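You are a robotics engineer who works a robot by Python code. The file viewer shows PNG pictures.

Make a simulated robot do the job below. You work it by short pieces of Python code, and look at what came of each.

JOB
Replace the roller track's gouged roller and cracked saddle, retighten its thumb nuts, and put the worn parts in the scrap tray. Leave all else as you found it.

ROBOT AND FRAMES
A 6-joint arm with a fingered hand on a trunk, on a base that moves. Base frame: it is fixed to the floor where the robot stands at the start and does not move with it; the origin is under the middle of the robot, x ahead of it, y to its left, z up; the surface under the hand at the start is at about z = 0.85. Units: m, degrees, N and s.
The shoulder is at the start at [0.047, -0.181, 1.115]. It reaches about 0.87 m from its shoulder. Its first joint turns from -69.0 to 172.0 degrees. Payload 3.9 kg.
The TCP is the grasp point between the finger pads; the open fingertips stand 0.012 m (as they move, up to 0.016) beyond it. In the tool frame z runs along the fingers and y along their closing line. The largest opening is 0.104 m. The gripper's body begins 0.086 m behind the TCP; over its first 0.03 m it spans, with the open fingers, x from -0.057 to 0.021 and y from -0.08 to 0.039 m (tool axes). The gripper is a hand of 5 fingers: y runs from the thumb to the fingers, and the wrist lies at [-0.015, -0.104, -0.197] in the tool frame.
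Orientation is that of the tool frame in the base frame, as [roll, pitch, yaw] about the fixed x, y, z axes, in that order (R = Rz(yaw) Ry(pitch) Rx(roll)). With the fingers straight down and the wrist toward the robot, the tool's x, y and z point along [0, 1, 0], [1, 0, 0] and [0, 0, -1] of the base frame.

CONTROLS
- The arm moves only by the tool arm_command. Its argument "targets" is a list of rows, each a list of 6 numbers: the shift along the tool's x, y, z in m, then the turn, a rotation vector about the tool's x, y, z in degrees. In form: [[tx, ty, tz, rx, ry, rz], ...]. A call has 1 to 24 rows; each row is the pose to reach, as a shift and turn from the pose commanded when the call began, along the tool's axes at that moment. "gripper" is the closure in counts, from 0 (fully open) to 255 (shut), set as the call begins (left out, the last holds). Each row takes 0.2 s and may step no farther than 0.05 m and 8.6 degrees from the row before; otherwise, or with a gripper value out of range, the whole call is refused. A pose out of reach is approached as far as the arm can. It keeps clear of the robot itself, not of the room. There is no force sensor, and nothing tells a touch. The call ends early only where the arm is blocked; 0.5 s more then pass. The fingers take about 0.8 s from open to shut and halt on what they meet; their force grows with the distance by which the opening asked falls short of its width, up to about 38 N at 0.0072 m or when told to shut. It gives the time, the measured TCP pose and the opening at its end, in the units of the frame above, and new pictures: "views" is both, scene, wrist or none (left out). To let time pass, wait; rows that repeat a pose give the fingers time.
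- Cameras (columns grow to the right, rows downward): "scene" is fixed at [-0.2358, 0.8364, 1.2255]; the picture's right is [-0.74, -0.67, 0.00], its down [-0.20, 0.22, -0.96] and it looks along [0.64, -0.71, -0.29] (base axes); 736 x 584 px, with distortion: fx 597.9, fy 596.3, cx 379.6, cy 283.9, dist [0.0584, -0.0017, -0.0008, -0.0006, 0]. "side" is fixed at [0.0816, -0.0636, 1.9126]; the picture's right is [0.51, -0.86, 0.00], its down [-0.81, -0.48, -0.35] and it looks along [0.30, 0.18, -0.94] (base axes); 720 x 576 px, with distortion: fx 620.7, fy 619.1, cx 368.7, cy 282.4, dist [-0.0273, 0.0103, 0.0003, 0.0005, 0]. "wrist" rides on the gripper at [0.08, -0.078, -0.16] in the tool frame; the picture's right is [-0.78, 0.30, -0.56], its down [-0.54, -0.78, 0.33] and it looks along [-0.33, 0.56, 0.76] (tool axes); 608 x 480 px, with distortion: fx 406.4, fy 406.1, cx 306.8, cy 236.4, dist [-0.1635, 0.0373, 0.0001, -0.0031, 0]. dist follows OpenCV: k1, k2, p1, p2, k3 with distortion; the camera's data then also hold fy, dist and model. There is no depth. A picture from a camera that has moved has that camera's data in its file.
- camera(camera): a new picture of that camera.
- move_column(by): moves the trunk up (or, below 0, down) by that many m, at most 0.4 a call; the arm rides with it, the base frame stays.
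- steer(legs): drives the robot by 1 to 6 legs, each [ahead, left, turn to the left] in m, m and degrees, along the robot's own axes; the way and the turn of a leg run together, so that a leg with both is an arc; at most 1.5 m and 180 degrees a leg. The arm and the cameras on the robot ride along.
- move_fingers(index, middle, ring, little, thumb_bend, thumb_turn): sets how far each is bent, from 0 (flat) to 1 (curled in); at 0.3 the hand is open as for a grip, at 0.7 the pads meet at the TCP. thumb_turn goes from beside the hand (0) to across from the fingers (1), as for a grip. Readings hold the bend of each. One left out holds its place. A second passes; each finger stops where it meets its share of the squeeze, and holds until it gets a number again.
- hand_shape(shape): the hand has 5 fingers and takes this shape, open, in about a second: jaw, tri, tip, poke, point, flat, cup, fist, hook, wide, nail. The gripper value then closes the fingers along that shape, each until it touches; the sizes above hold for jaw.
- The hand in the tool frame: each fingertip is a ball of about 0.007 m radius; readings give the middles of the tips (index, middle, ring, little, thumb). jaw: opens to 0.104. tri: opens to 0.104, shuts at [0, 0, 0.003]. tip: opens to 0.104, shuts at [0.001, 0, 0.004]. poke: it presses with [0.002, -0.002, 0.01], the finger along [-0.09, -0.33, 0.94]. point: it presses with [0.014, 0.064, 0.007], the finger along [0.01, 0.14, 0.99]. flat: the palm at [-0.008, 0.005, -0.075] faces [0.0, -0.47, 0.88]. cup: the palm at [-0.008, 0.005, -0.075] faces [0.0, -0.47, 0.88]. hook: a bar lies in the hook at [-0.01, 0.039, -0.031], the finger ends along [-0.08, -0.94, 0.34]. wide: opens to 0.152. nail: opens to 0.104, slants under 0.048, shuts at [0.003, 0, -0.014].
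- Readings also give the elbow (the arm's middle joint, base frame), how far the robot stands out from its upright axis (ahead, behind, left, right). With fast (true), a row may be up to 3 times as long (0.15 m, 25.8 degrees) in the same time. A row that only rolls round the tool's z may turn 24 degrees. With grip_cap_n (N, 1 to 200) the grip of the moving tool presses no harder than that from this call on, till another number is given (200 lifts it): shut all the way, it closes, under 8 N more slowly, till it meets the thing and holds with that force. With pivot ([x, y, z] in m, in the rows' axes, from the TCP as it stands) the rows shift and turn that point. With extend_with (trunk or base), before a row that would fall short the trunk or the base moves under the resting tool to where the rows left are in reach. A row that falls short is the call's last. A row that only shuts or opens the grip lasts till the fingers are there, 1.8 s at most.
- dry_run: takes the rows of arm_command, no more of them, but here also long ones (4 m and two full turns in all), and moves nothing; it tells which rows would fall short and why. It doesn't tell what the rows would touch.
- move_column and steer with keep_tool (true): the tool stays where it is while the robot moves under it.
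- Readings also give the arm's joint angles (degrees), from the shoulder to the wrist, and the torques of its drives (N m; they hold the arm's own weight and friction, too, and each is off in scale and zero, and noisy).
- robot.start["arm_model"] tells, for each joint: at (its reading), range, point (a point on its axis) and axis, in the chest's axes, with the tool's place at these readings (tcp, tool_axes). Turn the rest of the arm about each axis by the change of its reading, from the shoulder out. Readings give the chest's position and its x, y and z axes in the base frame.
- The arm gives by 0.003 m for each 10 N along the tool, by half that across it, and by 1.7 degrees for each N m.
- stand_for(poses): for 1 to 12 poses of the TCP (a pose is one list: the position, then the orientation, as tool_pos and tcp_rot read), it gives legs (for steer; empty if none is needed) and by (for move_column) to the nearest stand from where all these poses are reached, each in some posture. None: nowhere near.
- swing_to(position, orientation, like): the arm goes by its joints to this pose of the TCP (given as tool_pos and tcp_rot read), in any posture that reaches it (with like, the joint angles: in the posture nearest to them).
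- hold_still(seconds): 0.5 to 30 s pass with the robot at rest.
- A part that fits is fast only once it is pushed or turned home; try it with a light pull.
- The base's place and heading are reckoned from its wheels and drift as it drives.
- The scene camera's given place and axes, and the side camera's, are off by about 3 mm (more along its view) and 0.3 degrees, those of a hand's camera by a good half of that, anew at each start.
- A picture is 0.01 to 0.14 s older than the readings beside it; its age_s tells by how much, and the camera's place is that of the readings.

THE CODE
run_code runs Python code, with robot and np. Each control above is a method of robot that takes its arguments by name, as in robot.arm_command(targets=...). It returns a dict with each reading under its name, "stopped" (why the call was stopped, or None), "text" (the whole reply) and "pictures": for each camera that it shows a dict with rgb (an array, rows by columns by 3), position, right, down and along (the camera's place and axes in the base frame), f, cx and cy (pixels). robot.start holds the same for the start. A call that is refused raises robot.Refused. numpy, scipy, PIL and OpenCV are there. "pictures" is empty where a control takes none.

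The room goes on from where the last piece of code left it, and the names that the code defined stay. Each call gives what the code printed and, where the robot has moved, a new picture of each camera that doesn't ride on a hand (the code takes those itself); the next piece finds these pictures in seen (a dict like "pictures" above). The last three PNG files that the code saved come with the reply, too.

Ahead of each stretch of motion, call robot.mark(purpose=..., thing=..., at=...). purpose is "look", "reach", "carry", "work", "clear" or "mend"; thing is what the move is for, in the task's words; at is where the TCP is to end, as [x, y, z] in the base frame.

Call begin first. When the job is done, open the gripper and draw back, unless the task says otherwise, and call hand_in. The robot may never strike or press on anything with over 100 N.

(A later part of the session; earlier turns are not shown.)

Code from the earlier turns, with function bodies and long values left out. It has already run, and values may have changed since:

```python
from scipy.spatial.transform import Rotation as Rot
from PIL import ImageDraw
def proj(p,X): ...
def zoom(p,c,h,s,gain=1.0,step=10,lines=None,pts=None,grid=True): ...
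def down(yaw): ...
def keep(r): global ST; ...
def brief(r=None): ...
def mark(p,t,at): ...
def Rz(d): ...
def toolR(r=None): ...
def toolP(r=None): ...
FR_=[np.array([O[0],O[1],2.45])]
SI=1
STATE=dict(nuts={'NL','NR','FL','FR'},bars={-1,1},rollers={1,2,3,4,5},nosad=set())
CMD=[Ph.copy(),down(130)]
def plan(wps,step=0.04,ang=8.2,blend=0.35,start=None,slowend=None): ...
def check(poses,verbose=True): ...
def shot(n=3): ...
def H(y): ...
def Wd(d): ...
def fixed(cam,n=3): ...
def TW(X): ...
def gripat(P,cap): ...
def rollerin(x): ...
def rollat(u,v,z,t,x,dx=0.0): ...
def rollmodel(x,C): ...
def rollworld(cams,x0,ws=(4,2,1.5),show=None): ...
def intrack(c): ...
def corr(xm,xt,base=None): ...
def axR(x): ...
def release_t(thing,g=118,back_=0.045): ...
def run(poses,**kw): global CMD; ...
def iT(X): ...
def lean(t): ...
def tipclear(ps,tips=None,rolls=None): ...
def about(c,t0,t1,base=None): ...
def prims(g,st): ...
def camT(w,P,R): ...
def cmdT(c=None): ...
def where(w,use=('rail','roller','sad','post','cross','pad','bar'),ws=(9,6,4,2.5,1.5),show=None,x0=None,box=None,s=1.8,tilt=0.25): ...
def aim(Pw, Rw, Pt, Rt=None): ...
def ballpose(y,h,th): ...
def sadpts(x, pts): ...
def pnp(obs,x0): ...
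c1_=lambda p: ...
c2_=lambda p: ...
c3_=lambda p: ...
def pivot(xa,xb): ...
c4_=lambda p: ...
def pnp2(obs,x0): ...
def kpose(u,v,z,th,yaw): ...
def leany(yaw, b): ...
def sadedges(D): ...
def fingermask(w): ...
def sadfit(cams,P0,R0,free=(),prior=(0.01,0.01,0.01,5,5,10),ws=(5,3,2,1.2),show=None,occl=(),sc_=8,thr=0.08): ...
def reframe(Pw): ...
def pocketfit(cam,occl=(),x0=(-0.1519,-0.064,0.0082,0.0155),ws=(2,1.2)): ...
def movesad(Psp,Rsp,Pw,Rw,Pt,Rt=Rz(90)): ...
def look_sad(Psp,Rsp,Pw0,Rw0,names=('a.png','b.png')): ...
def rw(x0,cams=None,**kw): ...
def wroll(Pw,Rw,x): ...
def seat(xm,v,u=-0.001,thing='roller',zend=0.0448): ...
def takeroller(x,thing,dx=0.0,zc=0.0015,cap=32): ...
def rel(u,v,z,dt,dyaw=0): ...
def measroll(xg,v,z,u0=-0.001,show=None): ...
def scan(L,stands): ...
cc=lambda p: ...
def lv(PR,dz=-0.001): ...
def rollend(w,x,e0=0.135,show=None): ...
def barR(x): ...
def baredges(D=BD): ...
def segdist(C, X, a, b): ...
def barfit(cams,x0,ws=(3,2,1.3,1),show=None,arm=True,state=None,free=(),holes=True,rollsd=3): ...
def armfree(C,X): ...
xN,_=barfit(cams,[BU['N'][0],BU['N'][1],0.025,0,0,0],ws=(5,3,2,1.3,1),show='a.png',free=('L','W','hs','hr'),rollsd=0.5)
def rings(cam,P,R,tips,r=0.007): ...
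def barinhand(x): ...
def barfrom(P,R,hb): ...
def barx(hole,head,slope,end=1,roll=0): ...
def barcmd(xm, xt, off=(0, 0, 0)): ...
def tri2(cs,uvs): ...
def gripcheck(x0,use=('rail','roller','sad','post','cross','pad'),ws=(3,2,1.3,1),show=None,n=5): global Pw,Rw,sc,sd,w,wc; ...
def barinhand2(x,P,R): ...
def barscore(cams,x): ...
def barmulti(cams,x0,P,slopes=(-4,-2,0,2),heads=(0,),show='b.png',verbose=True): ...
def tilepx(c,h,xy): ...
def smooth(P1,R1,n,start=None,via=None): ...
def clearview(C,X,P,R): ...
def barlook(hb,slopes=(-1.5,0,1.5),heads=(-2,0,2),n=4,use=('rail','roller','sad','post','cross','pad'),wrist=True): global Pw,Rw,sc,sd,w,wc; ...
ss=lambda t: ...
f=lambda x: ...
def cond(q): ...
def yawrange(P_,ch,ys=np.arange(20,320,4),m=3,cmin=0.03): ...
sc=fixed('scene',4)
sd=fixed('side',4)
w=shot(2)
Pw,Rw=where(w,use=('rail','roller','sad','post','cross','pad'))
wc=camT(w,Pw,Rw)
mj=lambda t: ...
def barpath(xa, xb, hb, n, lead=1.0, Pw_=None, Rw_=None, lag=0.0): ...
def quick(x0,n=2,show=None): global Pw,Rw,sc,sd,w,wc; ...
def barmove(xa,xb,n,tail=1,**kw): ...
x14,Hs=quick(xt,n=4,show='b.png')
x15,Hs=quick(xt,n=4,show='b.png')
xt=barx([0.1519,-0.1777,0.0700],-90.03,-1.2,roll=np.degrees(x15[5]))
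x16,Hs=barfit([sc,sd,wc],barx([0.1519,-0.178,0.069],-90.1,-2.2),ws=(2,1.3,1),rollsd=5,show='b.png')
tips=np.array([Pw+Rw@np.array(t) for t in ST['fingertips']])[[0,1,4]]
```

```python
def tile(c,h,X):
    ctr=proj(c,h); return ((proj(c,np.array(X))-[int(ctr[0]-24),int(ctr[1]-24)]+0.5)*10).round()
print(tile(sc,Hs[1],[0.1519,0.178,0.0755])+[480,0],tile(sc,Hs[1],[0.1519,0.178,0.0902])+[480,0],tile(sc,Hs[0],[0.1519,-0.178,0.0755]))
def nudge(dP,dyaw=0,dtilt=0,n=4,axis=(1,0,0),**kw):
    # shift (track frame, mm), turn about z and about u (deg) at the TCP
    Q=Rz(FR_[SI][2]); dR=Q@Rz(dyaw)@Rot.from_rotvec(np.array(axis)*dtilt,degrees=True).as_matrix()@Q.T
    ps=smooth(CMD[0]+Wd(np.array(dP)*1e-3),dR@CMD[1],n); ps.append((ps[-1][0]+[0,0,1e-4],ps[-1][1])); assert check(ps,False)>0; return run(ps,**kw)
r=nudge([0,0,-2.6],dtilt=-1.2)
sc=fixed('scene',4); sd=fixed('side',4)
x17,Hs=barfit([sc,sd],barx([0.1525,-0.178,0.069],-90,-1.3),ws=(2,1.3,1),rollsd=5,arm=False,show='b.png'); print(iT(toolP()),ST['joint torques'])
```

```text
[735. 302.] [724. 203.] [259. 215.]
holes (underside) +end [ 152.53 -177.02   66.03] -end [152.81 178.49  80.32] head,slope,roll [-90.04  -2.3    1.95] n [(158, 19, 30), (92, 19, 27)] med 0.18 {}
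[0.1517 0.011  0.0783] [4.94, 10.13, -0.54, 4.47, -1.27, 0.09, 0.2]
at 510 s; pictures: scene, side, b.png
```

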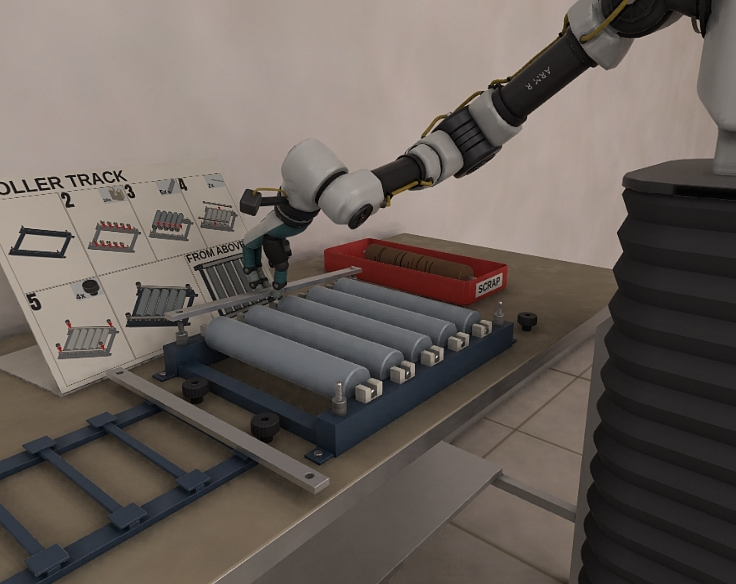

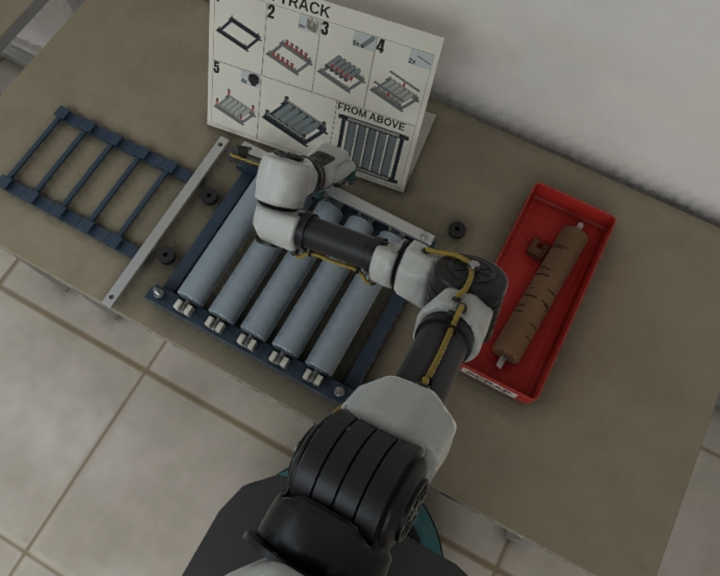

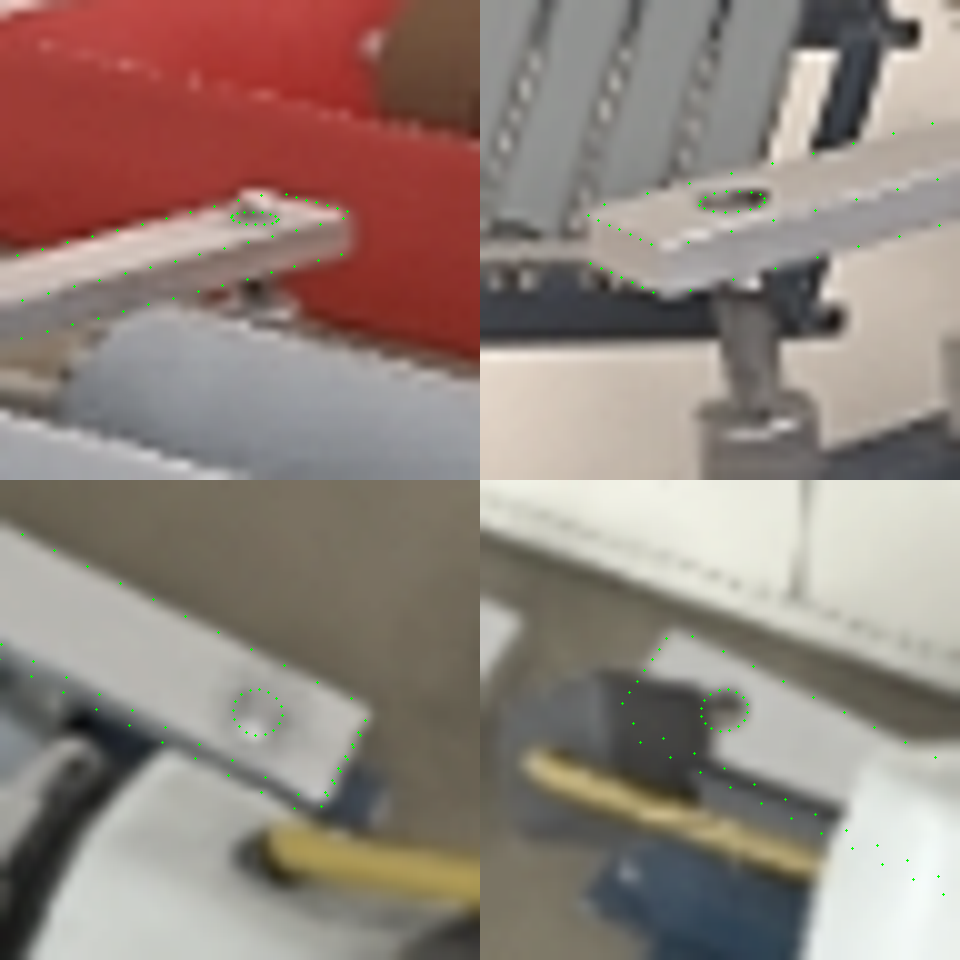

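```python
r=nudge([-0.2,-0.5,-2.2],dtilt=-2.5,n=5)
sc=fixed('scene',4); sd=fixed('side',4)
x18,Hs=barmulti([sc,sd],barx([0.1525,-0.178,0.067],-90,-1.3),iT(toolP()),(-0.7,0,0.7),(0,),verbose=False)
x18,Hs=barfit([sc,sd],x18,ws=(2,1.3,1),rollsd=5,arm=False,show='b.png'); print(iT(toolP()),cmdT()[0],ST['joint torques'],np.array(ST['fingertips'])[[0,1,4]]*1e3)
```

```text
holes (underside) +end [ 137.88 -162.26   79.72] -end [123.68 193.26  81.22] head,slope,roll [-87.71  -0.24  -0.17] n [(150, 15, 30), (0, 0, 0)] med 0.13 {}
holes (underside) +end [ 137.52 -162.06   79.84] -end [122.77 193.43  81.53] head,slope,roll [-87.62  -0.27  -0.27] n [(171, 16, 30), (39, 15, 15)] med 0.16 {}
[0.152  0.0106 0.0777] [0.1507 0.0106 0.0753] [4.81, 10.06, -0.78, 4.32, -1.26, -0.17, 0.23] [[  8.8  14.2   4.3]
 [ -8.1  13.6   3.1]
 [  0.6 -14.6   2.5]]
at 512 s; pictures: scene, side, b.png
```

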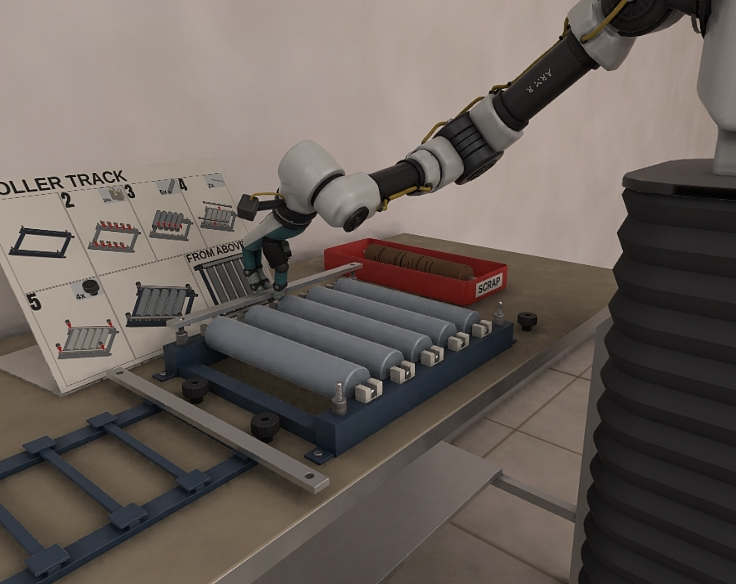

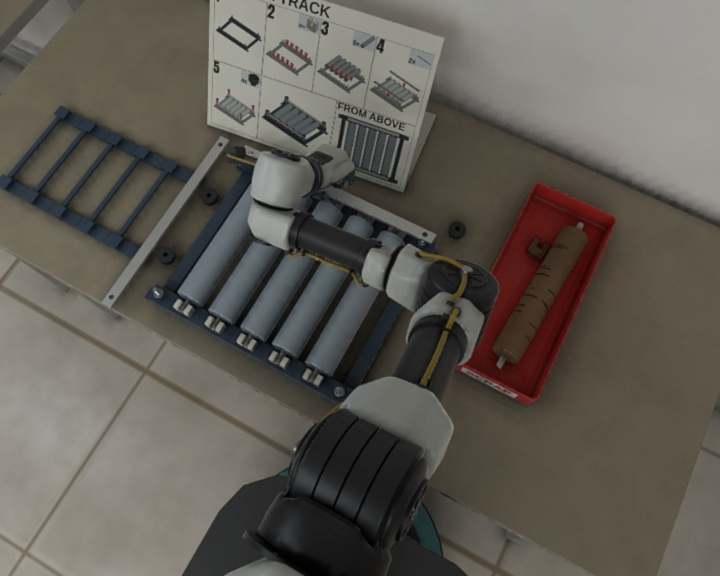

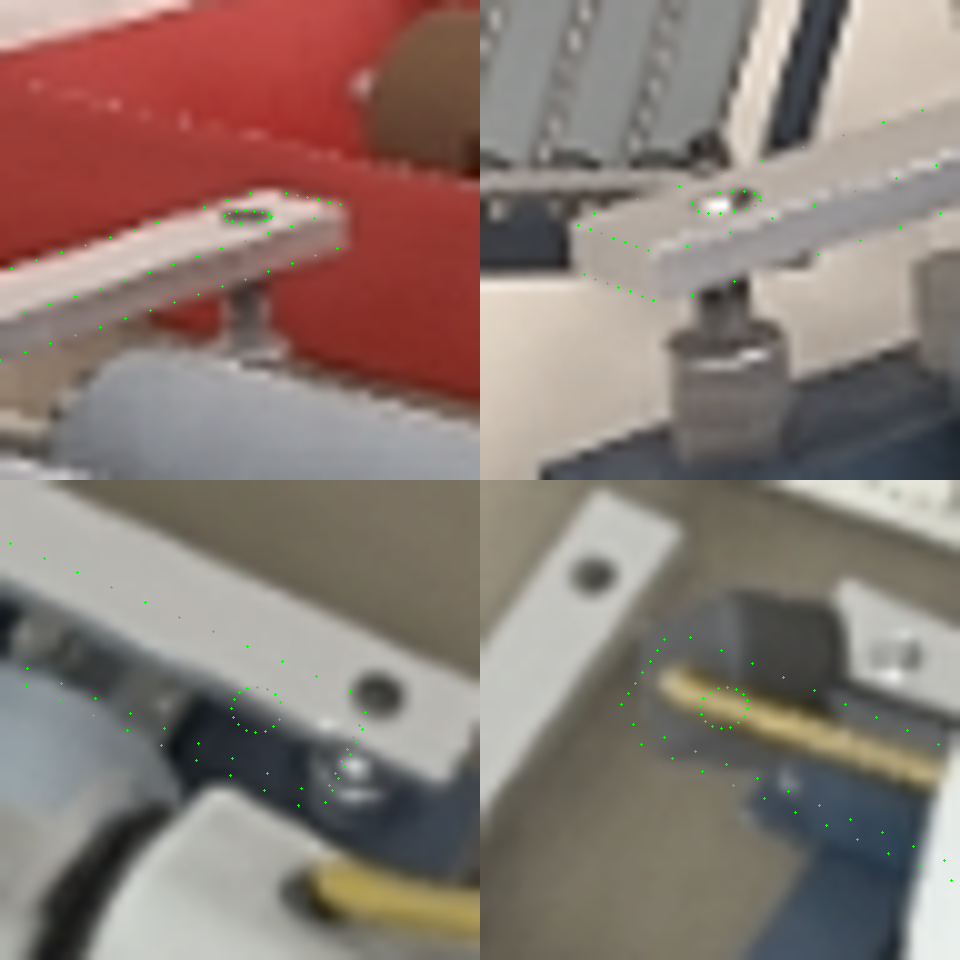

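```python
x18,Hs=barfit([sc,sd],barx([0.152,-0.178,0.0755],-90,1.1),ws=(2,1.3,1),rollsd=5,arm=False,show='b.png')
```

```text
holes (underside) +end [ 152.74 -178.85   73.5 ] -end [151.53 176.93  69.61] head,slope,roll [-89.81   0.63   0.89] n [(167, 14, 29), (89, 16, 27)] med 0.19 {}
at 512 s; pictures: b.png
```

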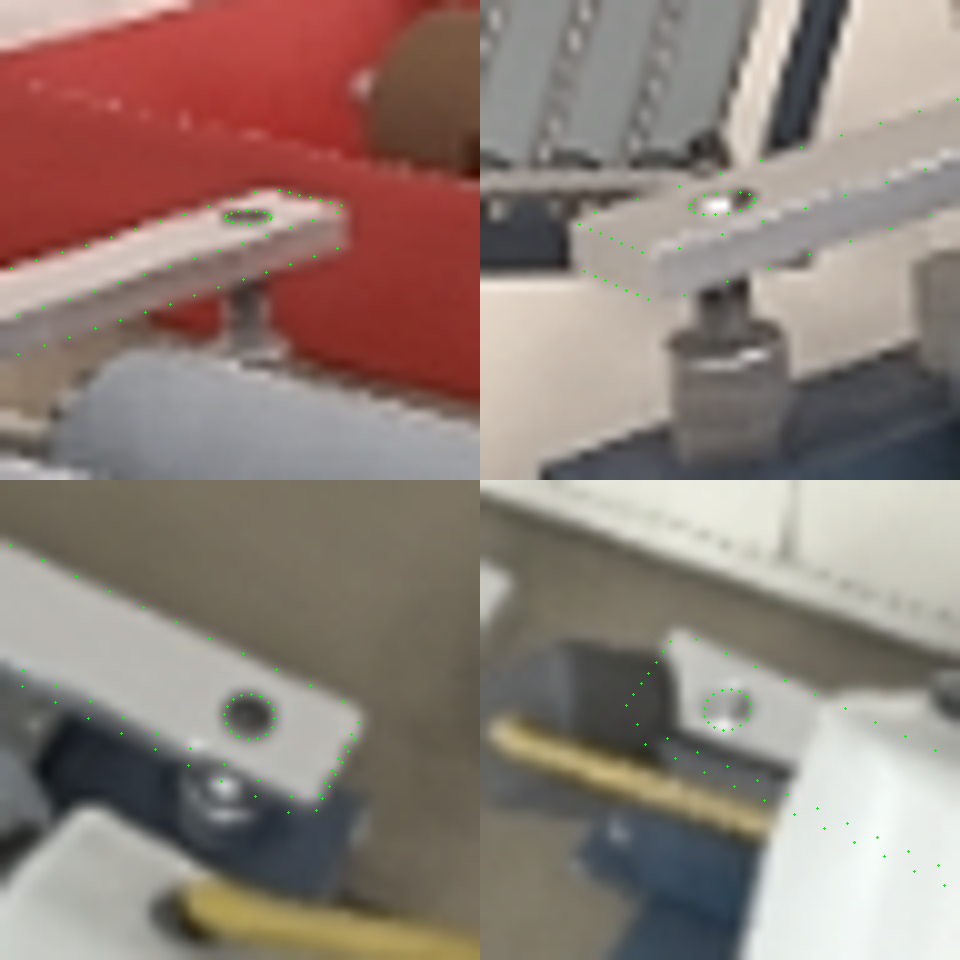

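```python
r=nudge([-0.2,0.3,0],dtilt=0.6,n=2,gripper=215)
sc=fixed('scene',2); sd=fixed('side',2)
x19,Hs=barfit([sc,sd],barx([0.152,-0.178,0.071],-90,0),ws=(3,2,1.3,1),rollsd=5,arm=False,show='b.png')
if Hs[:,2].max()<0.0745:
    mark('clear','far retaining bar',CMD[0]+[0,0,0.03])
    ps=[(CMD[0]+[0,0,z],CMD[1]) for z in (0.0003,0.002,0.005,0.014,0.03)]
    r=run(ps,gripper=186); brief(r)
    sc=fixed('scene',4); sd=fixed('side',4)
    x19,Hs=barfit([sc,sd],barx([0.152,-0.178,0.0572],-90,0),ws=(2,1.3,1),rollsd=5,arm=False,show='b.png')
```

```text
holes (underside) +end [ 151.99 -178.87   69.94] -end [148.81 176.91  72.52] head,slope,roll [-89.49  -0.42  -2.15] n [(86, 10, 14), (57, 17, 18)] med 0.39 {}
t 514.4 stop None pos [0.5016, 0.2844, 0.9559] rot [179.8, 6.0, 93.6] w 0.0276 
  q [-12.1, 58.7, 0.0, 97.5, 20.9, -92.1, 96.3] tq [4.79, 9.75, -0.61, 3.32, -1.03, -0.19, 0.14] base [-0.0941, -0.0556, 93.3] chest [-0.086, -0.0895, 1.3509]
holes (underside) +end [ 153.28 -176.72   57.09] -end [150.43 179.06  59.63] head,slope,roll [-89.54  -0.41  -0.36] n [(65, 7, 18), (51, 6, 20)] med 0.39 {}
at 514 s; pictures: scene, side, b.png
```

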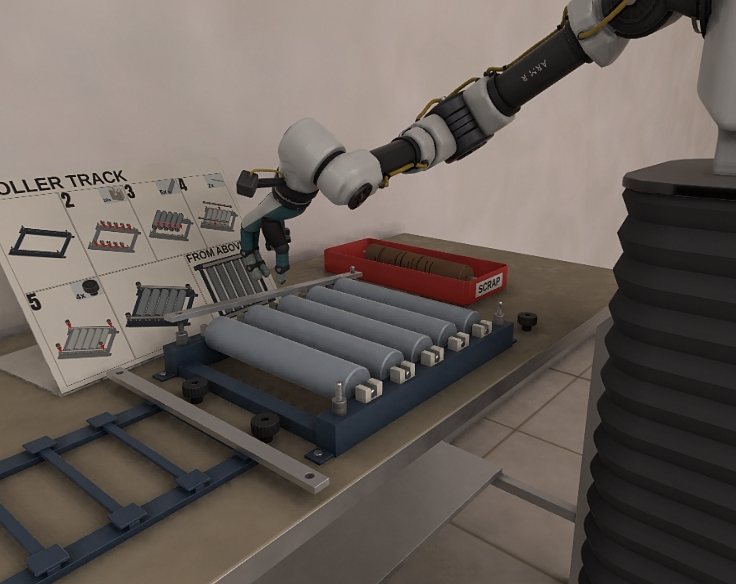

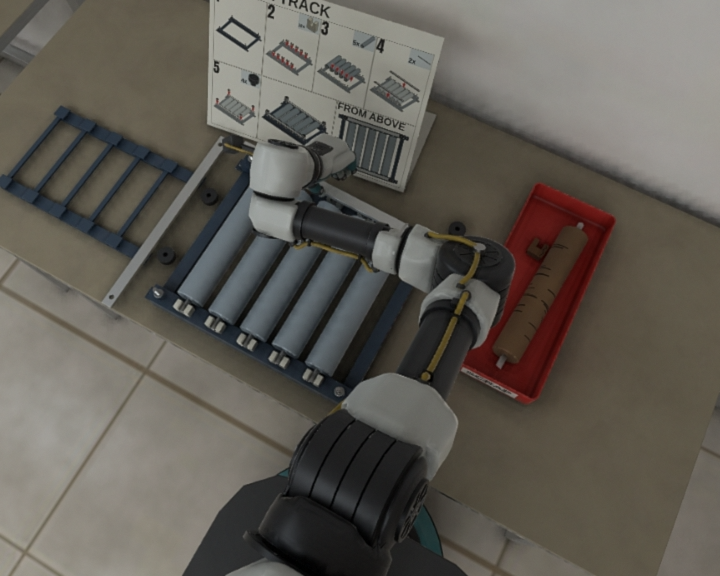

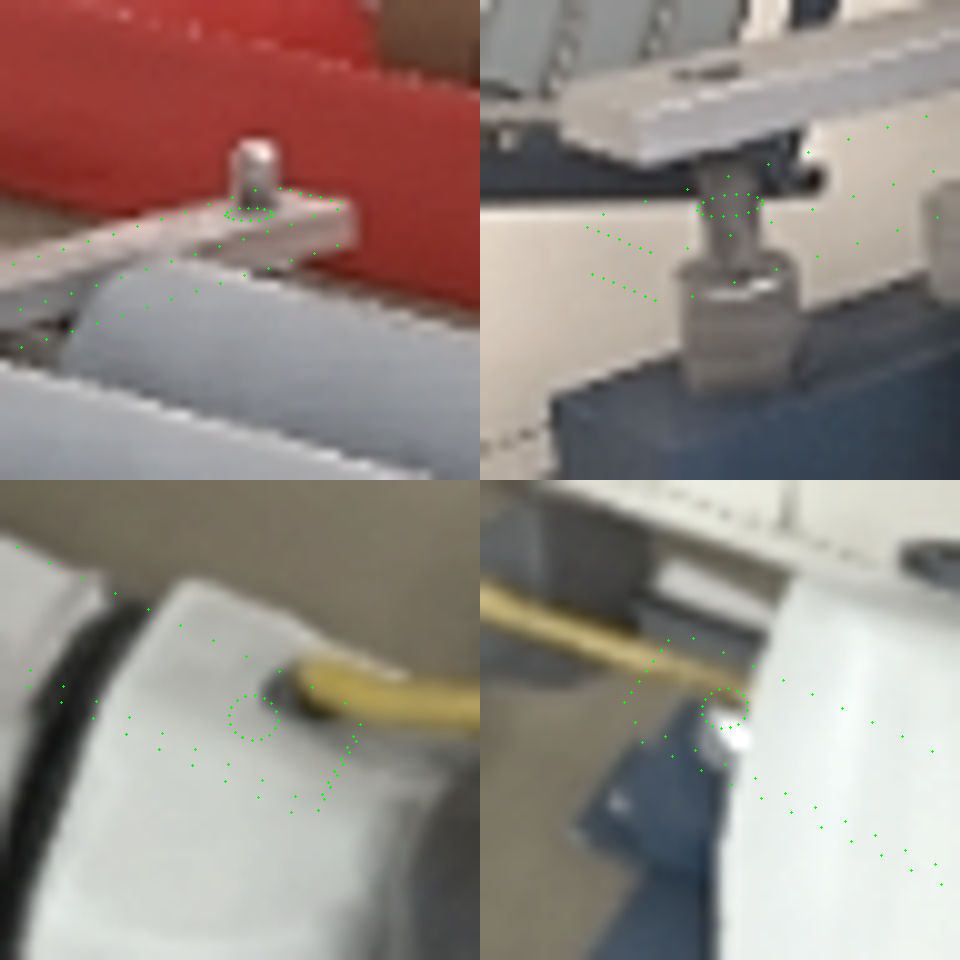

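```python
w=shot(3); Pw,Rw=where(w,use=('rail','roller','sad','post','cross','pad')); wc=camT(w,Pw,Rw); wc['mask']=w['mask']
x20,Hs=barfit([sc,wc],barx([0.152,-0.178,0.0575],-90.3,-2.95),ws=(3,2,1.3,1),rollsd=3,show='b.png'); print(barscore([sc,wc],x20))
X,Tn,nm=baredges(); Xw=x20[:3]+X@barR(x20).T
im=zoom(wc,(304,240),(304,240),2,2,grid=False); d_=ImageDraw.Draw(im)
for a,b in proj(wc,Xw): d_.ellipse([a*2,b*2,a*2+2,b*2+2],fill=(0,255,0))
im.save('w.png')
print(tile(sc,Hs[1],[0.1519,0.178,0.0755])+[480,0],tile(sc,Hs[1],[0.1519,0.178,0.0825])+[480,0])
```

```text
tool in track mm [153.8  14.3 105.3] minus command [ 3.4  3.3 -0.2] rot-cmd [-0.71 -0.34  0.49] minus reading [ 1.4  4.1 -0.6] n 115 med 0.43
holes (underside) +end [ 152.09 -177.32   57.89] -end [154.51 177.94  77.33] head,slope,roll [-90.39  -3.13  -3.36] n [(161, 17, 32), (97, 4, 16)] med 0.24 {}
[163, 115]
[745. 262.] [740. 215.]
at 514 s; pictures: b.png, w.png
```

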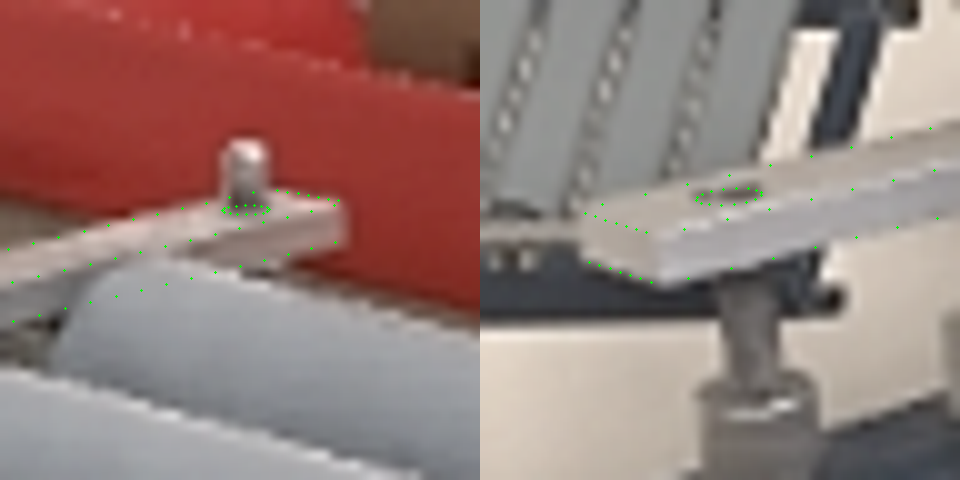

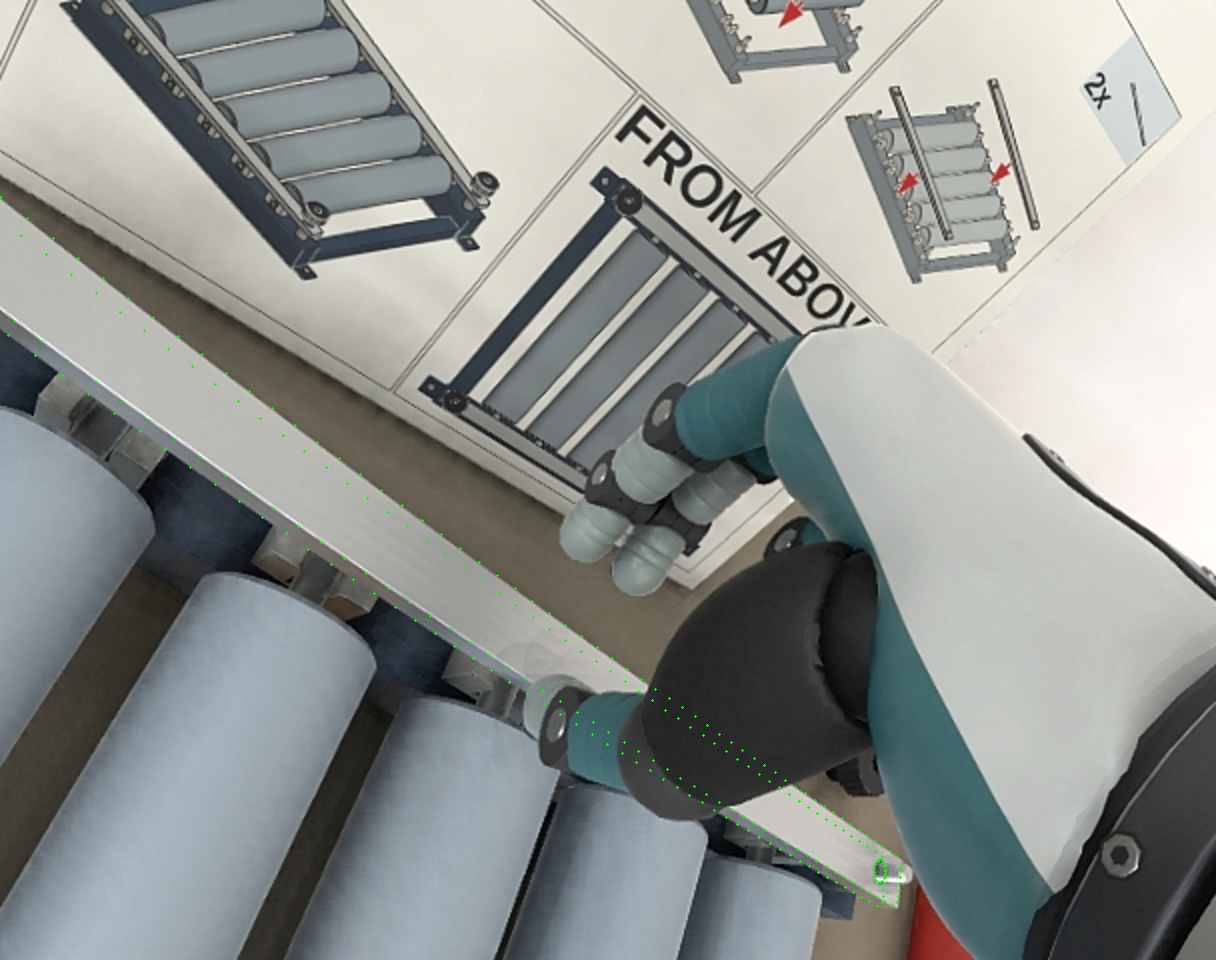

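```python
Rt=down(90); Pt=np.array([0.1535,0.096,0.0795])
P,R=aim(Pw,Rw,Pt,Rt); Ph=P+[0,0,0.016]
mark('mend','far retaining bar',TW(Pt))
ps=plan([(Ph,R),(P,R,0.008)],step=0.03); assert check(ps)>0
r=run(ps,gripper=170); brief(r)
x21,Hs=gripcheck(x20,ws=(2,1.3,1),n=3,show='b.png')
```

```text
rows 7 min margin 22.6 at 0 max dq 7.0 lowest elbow [-0.0639 -0.214   1.1093]
t 516.6 stop None pos [0.4944, 0.3677, 0.9297] rot [-179.8, 0.0, 93.7] w 0.0329 
  q [10.2, 40.5, 0.0, 78.2, 3.0, -86.2, 83.0] tq [7.09, 9.0, -0.43, 5.31, -1.01, 0.04, 0.17] base [-0.0941, -0.0556, 93.3] chest [-0.086, -0.0886, 1.3522]
tool in track mm [150.6  96.5  80.4] minus command [0.5 3.9 0.8] rot-cmd [-0.42 -0.04  0.88] minus reading [0.6 2.8 0.7] n 109 med 0.35
holes (underside) +end [ 151.66 -177.32   57.97] -end [154.91 177.94  77.37] head,slope,roll [-90.52  -3.12  -2.47] n [(132, 15, 32), (47, 14, 5), (48, 7, 16)] med 0.18 {}
tips in bar frame [[-105.0, 21.2, -3.3], [-88.7, 21.6, -1.6], [-96.3, -29.3, -4.0]]
at 517 s; pictures: scene, side, b.png, a.png, w.png
```

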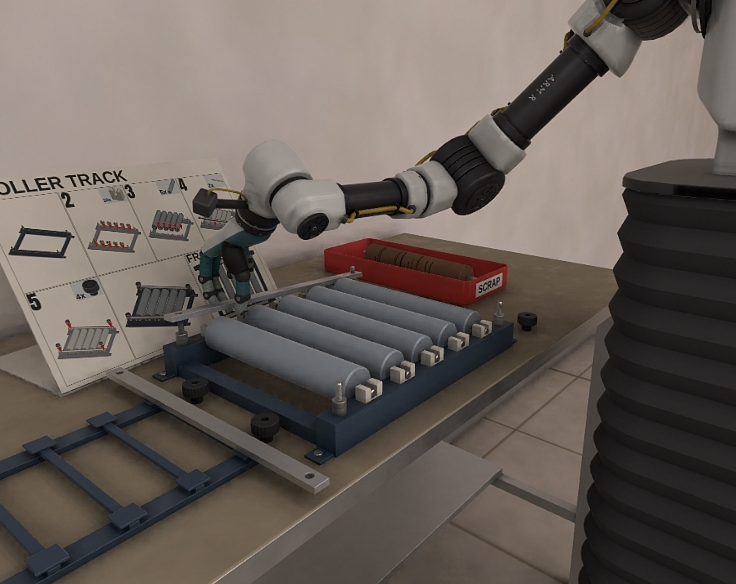

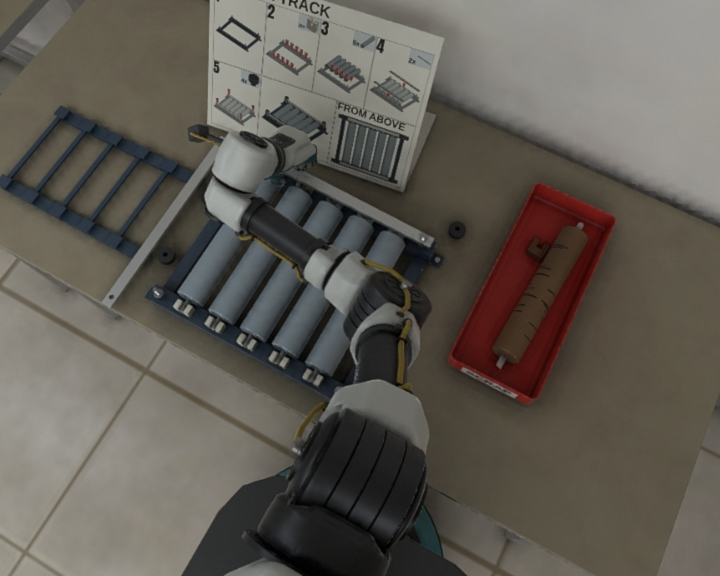

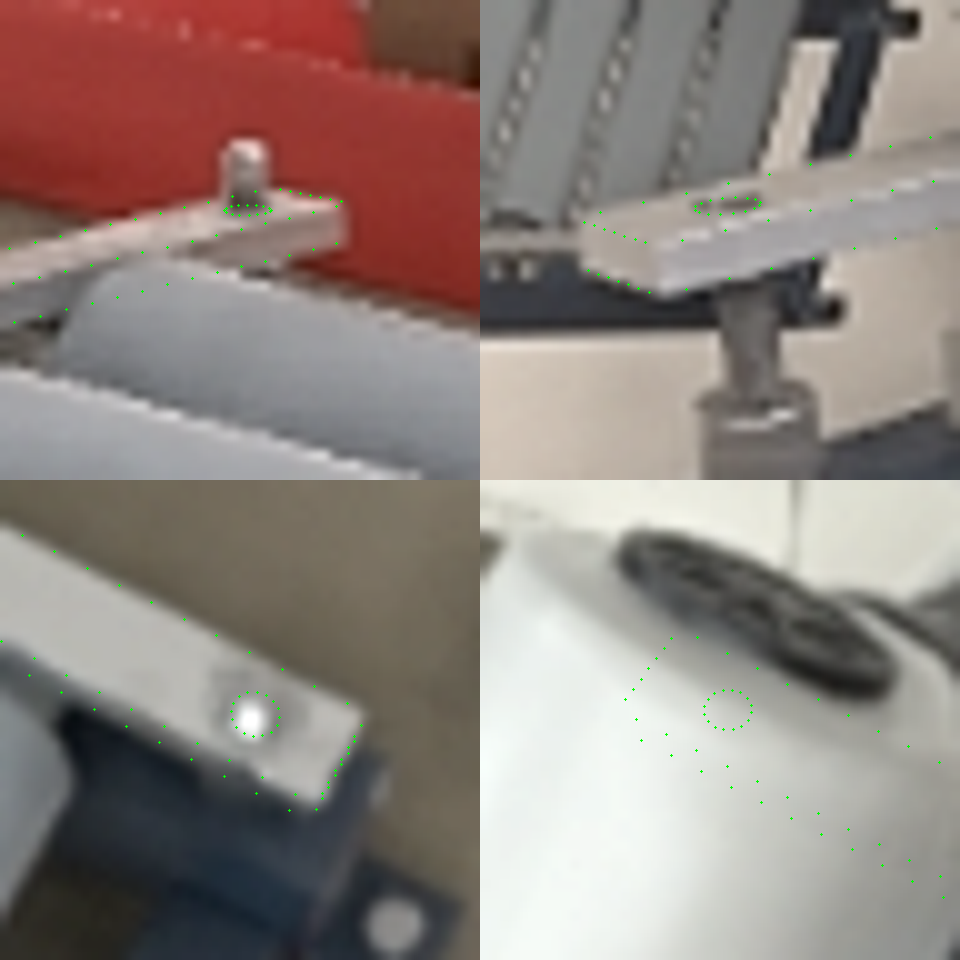

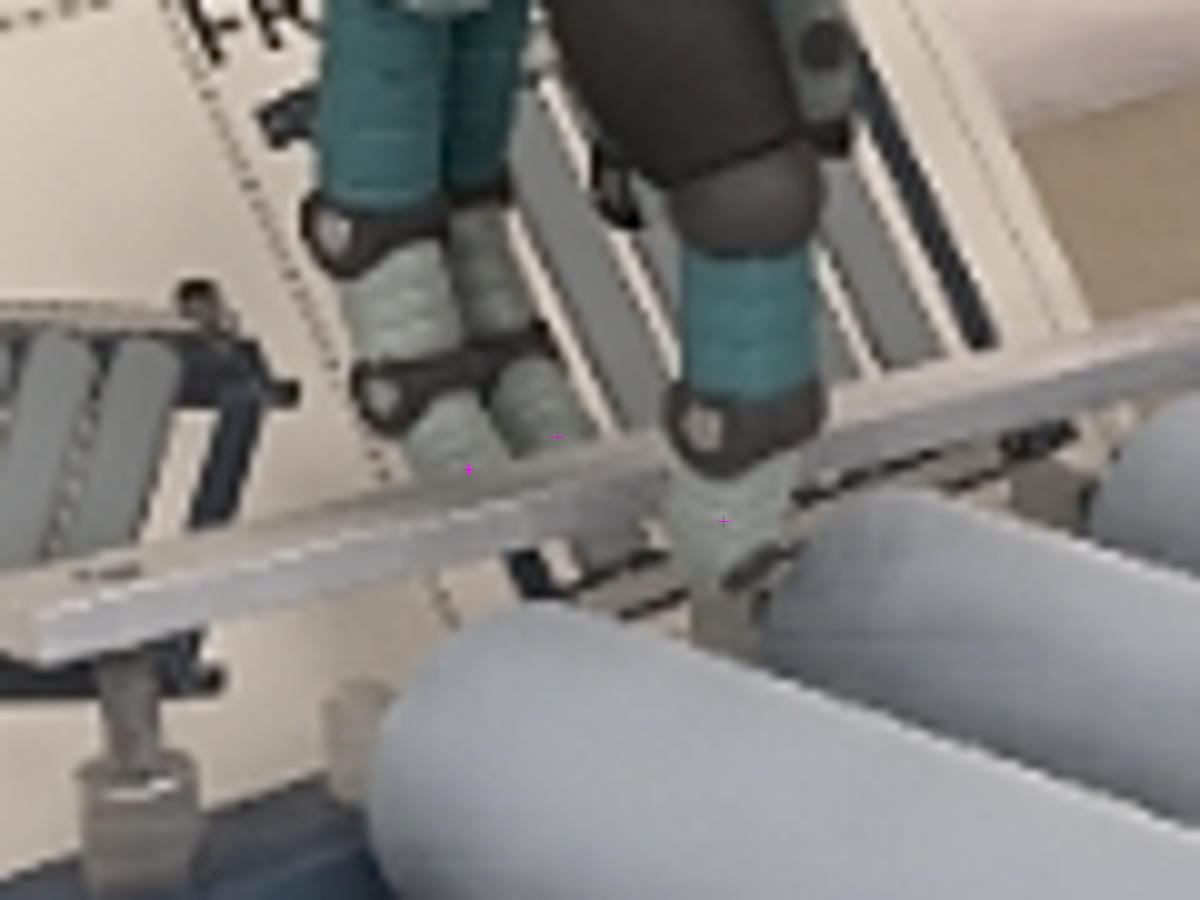

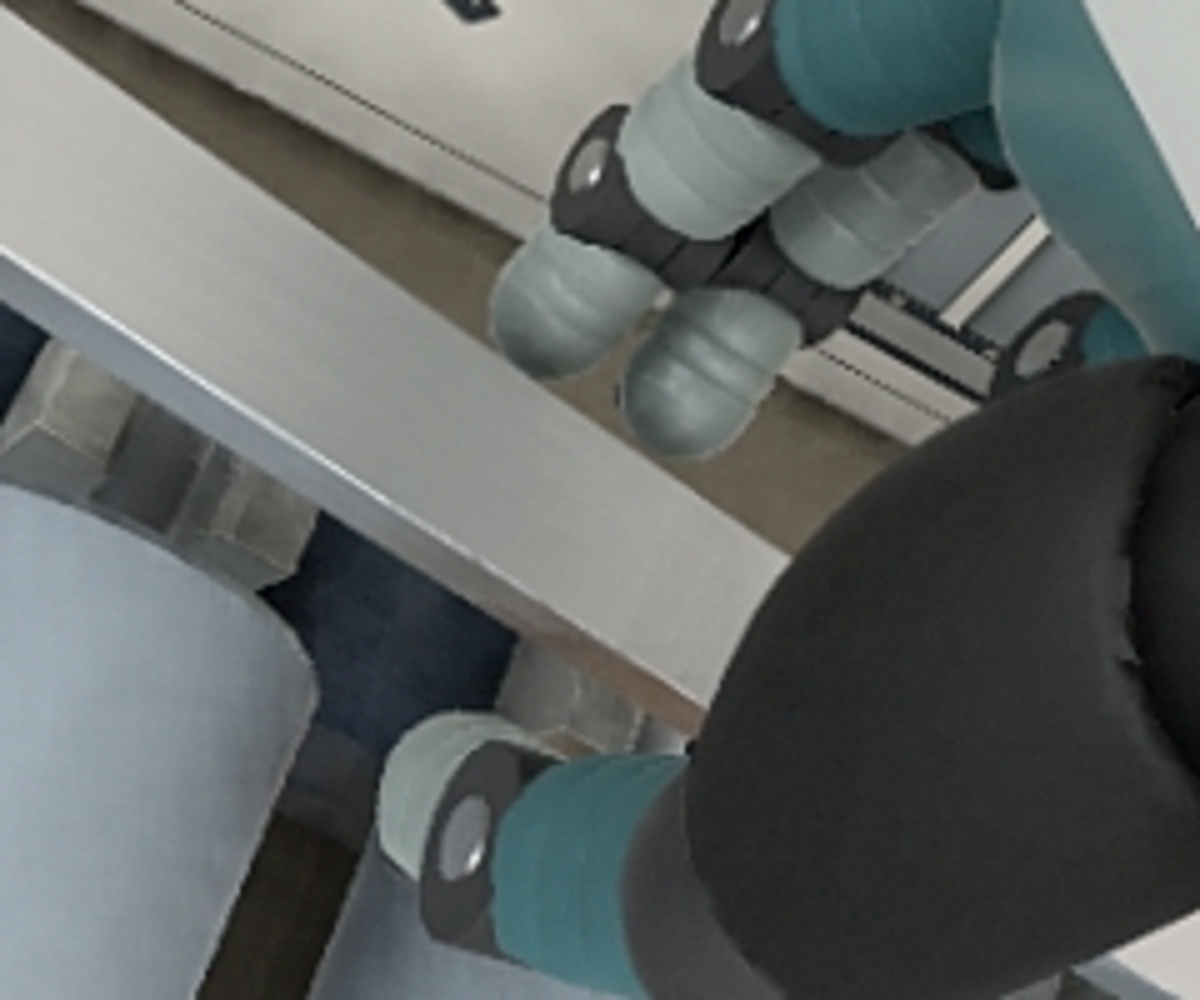

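```python
mark('work','far retaining bar',CMD[0]+Wd([-0.008,0,0]))
ps=[(CMD[0]+Wd([-d*1e-3,0,-0.0005*min(1,d/3)]),CMD[1]) for d in (2,3.8,4.8,5.6,6.4,7.2,8)]
r=run(ps); brief(r)
sc=fixed('scene',4); sd=fixed('side',4); w=shot(2)
zoom(sc,(200,320),(60,45),10,1.5,grid=False).save('a.png')
zoom(w,(304,240),(304,240),2,2,grid=False).save('w.png')
```

```text
t 518.4 stop None pos [0.4853, 0.3656, 0.9278] rot [-179.8, 0.0, 93.7] w 0.033 
  q [9.3, 40.0, 0.0, 80.0, 2.5, -87.3, 83.7] tq [6.83, 8.39, -0.63, 5.77, -1.12, 0.05, 0.19] base [-0.0941, -0.0556, 93.3] chest [-0.0861, -0.0886, 1.3522]
at 518 s; pictures: scene, side, a.png, w.png
```

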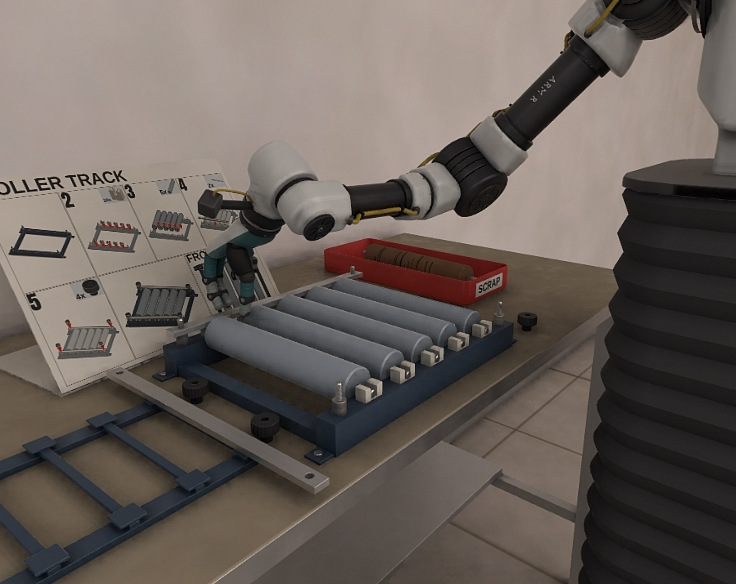

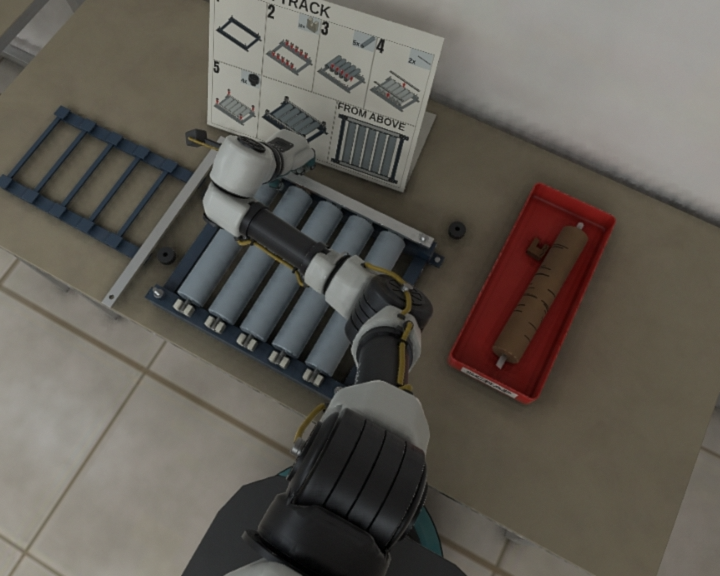

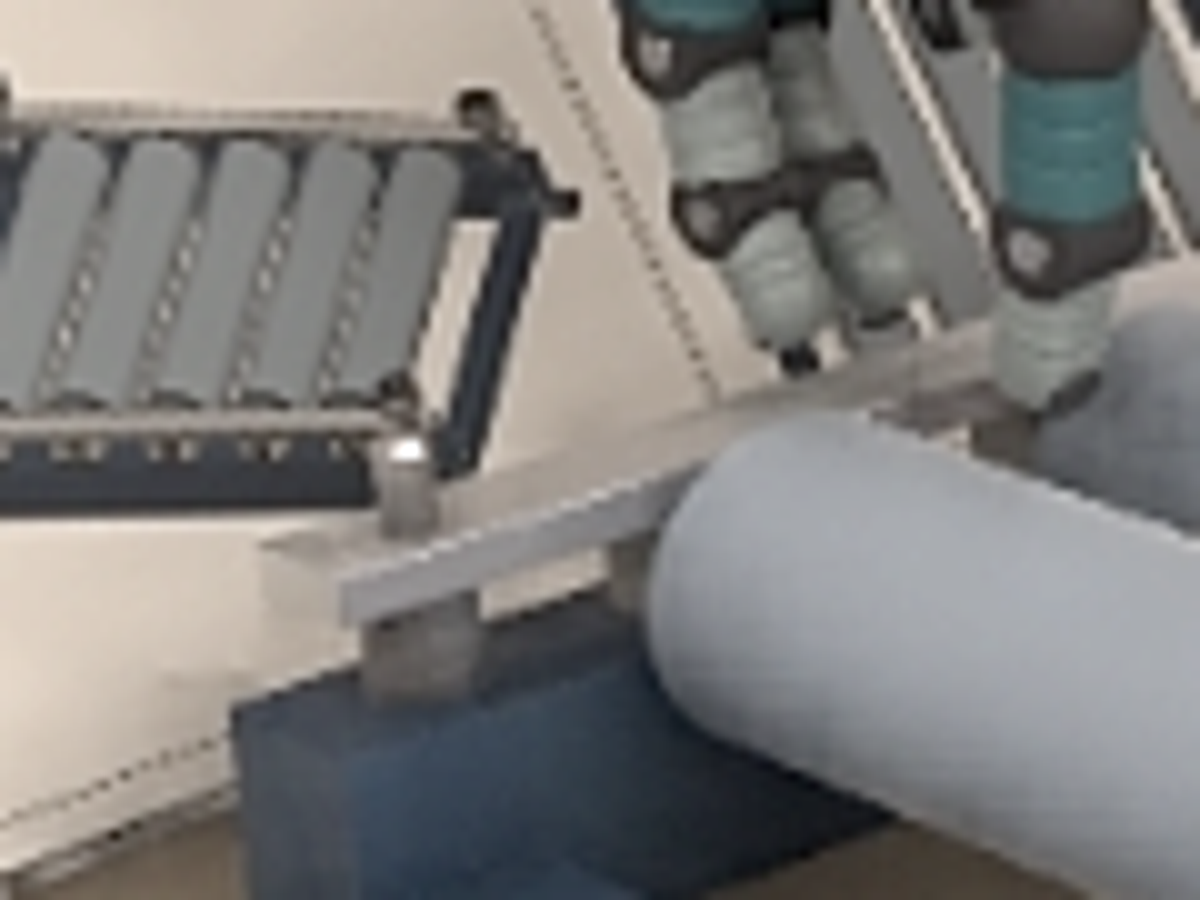

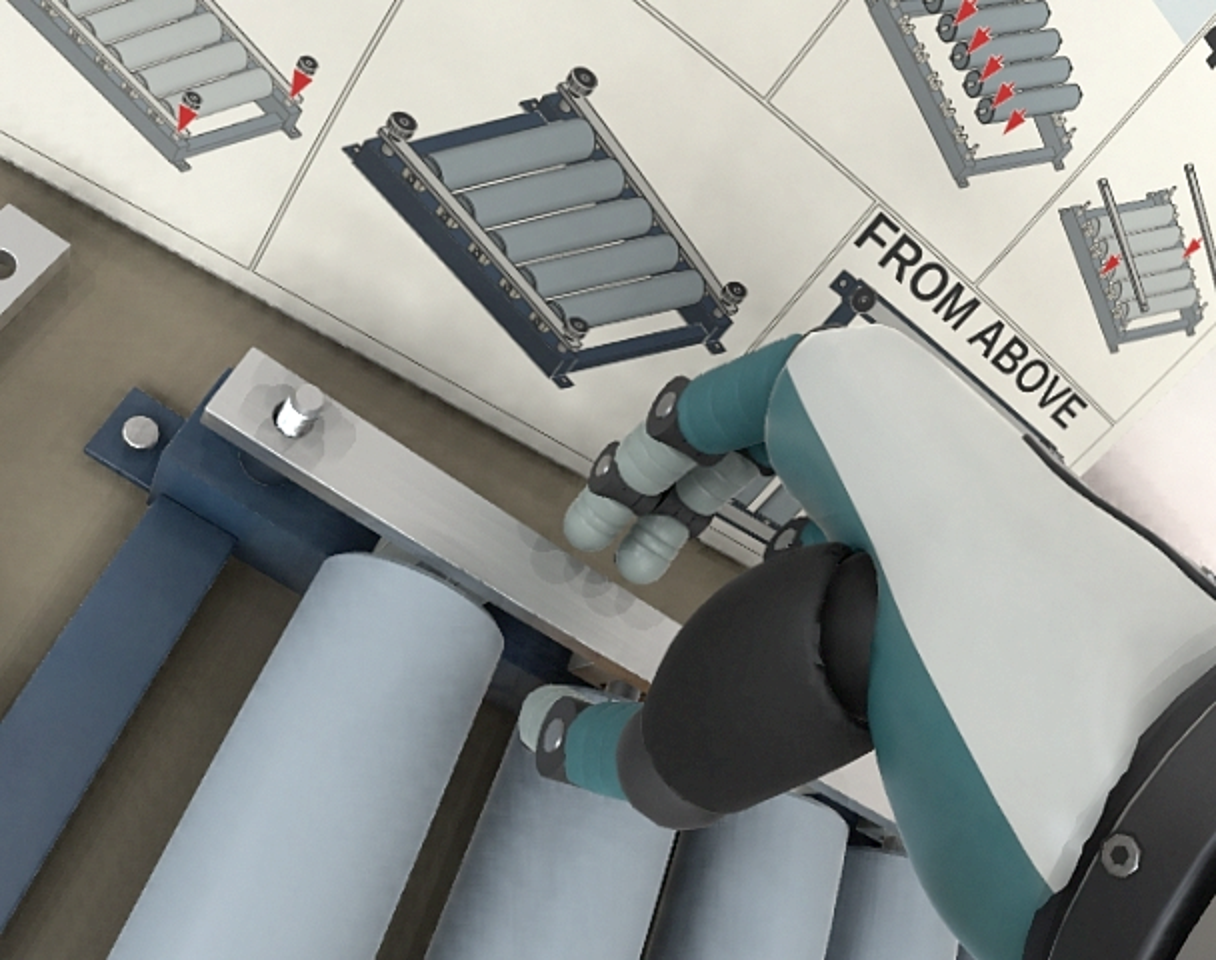

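```python
xfar,Hs=barfit([sc,sd],barx([0.152,-0.178,0.0572],-90,0),ws=(2,1.3,1),rollsd=3,arm=False)
STATE['bars']={1}
xN,Hs=barfit([sc,sd],xN,ws=(2,1.3,1),rollsd=3); print(xN)
Rb=barR(np.r_[xN[:4],0,0]); gN=xN[:3]+Rb@[0.015,0,-0.001]; yN=180+np.degrees(xN[3])
Ph=TW(gN+[0.001,-0.001,0.030]); Rn_=down(H(yN-0.5))
mark('reach','near retaining bar',TW(gN))
Ra=down(H(100)); 
ps=plan([(CMD[0]+Wd([-0.01,0.005,0.028]),H(96)),(TW([0.04,0.215,0.10]),H(160)),(Ph+[0,0,0.015],Rn_),(Ph,Rn_,0.015)]); assert check(ps)>0
print(tipclear(ps))
r=run(ps,gripper=168); brief(r)
def rackcheck(x):
    global sc,sd,w,wc,Pw,Rw
    sc=fixed('scene',3); sd=fixed('side',3); w=shot(2); Pw,Rw=where(w)
    tips=np.array([iT(toolP())+Rz(-FR_[SI][2])@toolR()@np.array(t) for t in ST['fingertips']])[[0,1,4]]
    print('reading',(iT(toolP())*1e3).round(1),'tips in bar frame (reading)',((tips-x[:3])@barR(np.r_[x[:5],0])*1e3).round(1).tolist())
    t2=np.array([Pw+Rw@np.array(t) for t in ST['fingertips']])[[0,1,4]]; print('by where',((t2-x[:3])@barR(np.r_[x[:5],0])*1e3).round(1).tolist())
    zoom(sc,proj(sc,iT(toolP())),(60,45),10,1.5,grid=False,pts=list(tips)).save('a.png'); zoom(w,(304,300),(120,100),5,2,grid=False).save('w.png')
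rackcheck(xN)
```

```text
holes (underside) +end [ 151.77 -177.64   57.3 ] -end [151.98 178.16  57.15] head,slope,roll [-90.03   0.02   0.88] n [(112, 15, 26), (101, 14, 13)] med 0.17 {}
holes (underside) +end [162.22 265.59  17.15] -end [-193.57  263.63   17.09] head,slope,roll [0.32 0.01 0.99] n [(169, 20, 32), (87, 10, 16)] med 0.1 {}
[-0.0157  0.2645  0.0241  0.0055  0.0002  0.0173]
rows 14 min margin 27.8 at 0 max dq 12.0 lowest elbow [-0.077  -0.2007  1.1038]
[[ 14.8  15.2  64.6 124.9 182.2]
 [ 24.7  34.7  82.7 141.3 197.9]
 [ 24.   41.3  92.3 151.6 210.2]
 [ 24.   48.6 102.3 162.4 223.5]
 [ 23.1  56.5 112.3 173.  235.2]
 [ 24.6  65.3 122.7 183.9 246.3]
 [ 28.4  74.9 133.6 195.1 257.7]
 [ 34.4  85.3 144.9 206.8 269.5]
 [ 42.2  96.3 156.7 218.9 281.8]
 [ 50.5 108.1 169.6 232.3 295.5]
 [ 61.6 123.  185.9 249.3 312.9]
 [ 74.3 137.5 201.1 264.9 328.8]
 [ 78.4 142.3 206.2 270.2 334.2]
 [ 78.1 142.1 206.1 270.1 334.1]]
t 521.6 stop None pos [0.3326, 0.5263, 0.9011] rot [-179.1, 0.4, -176.3] w 0.0339 
  q [27.6, 28.1, 0.0, 65.6, 31.9, -60.1, -13.3] tq [10.05, 5.8, -0.69, 6.86, -0.64, 0.76, 0.22] base [-0.0941, -0.0556, 93.3] chest [-0.0868, -0.0864, 1.3518]
tool in track mm [ -2.4 261.1  55.3] minus command [-2.7 -2.5  2.2] rot-cmd [-0.98 -0.17  0.68] minus reading [-0.  -0.3  4.2] n 169 med 0.44
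reading [ -2.4 261.4  51.1] tips in bar frame (reading) [[5.2, 21.9, 22.3], [21.6, 22.1, 23.3], [13.3, -29.1, 23.7]]
by where [[5.1, 21.5, 26.6], [21.5, 21.8, 27.5], [13.3, -29.4, 28.0]]
at 522 s; pictures: scene, side, a.png, w.png
```

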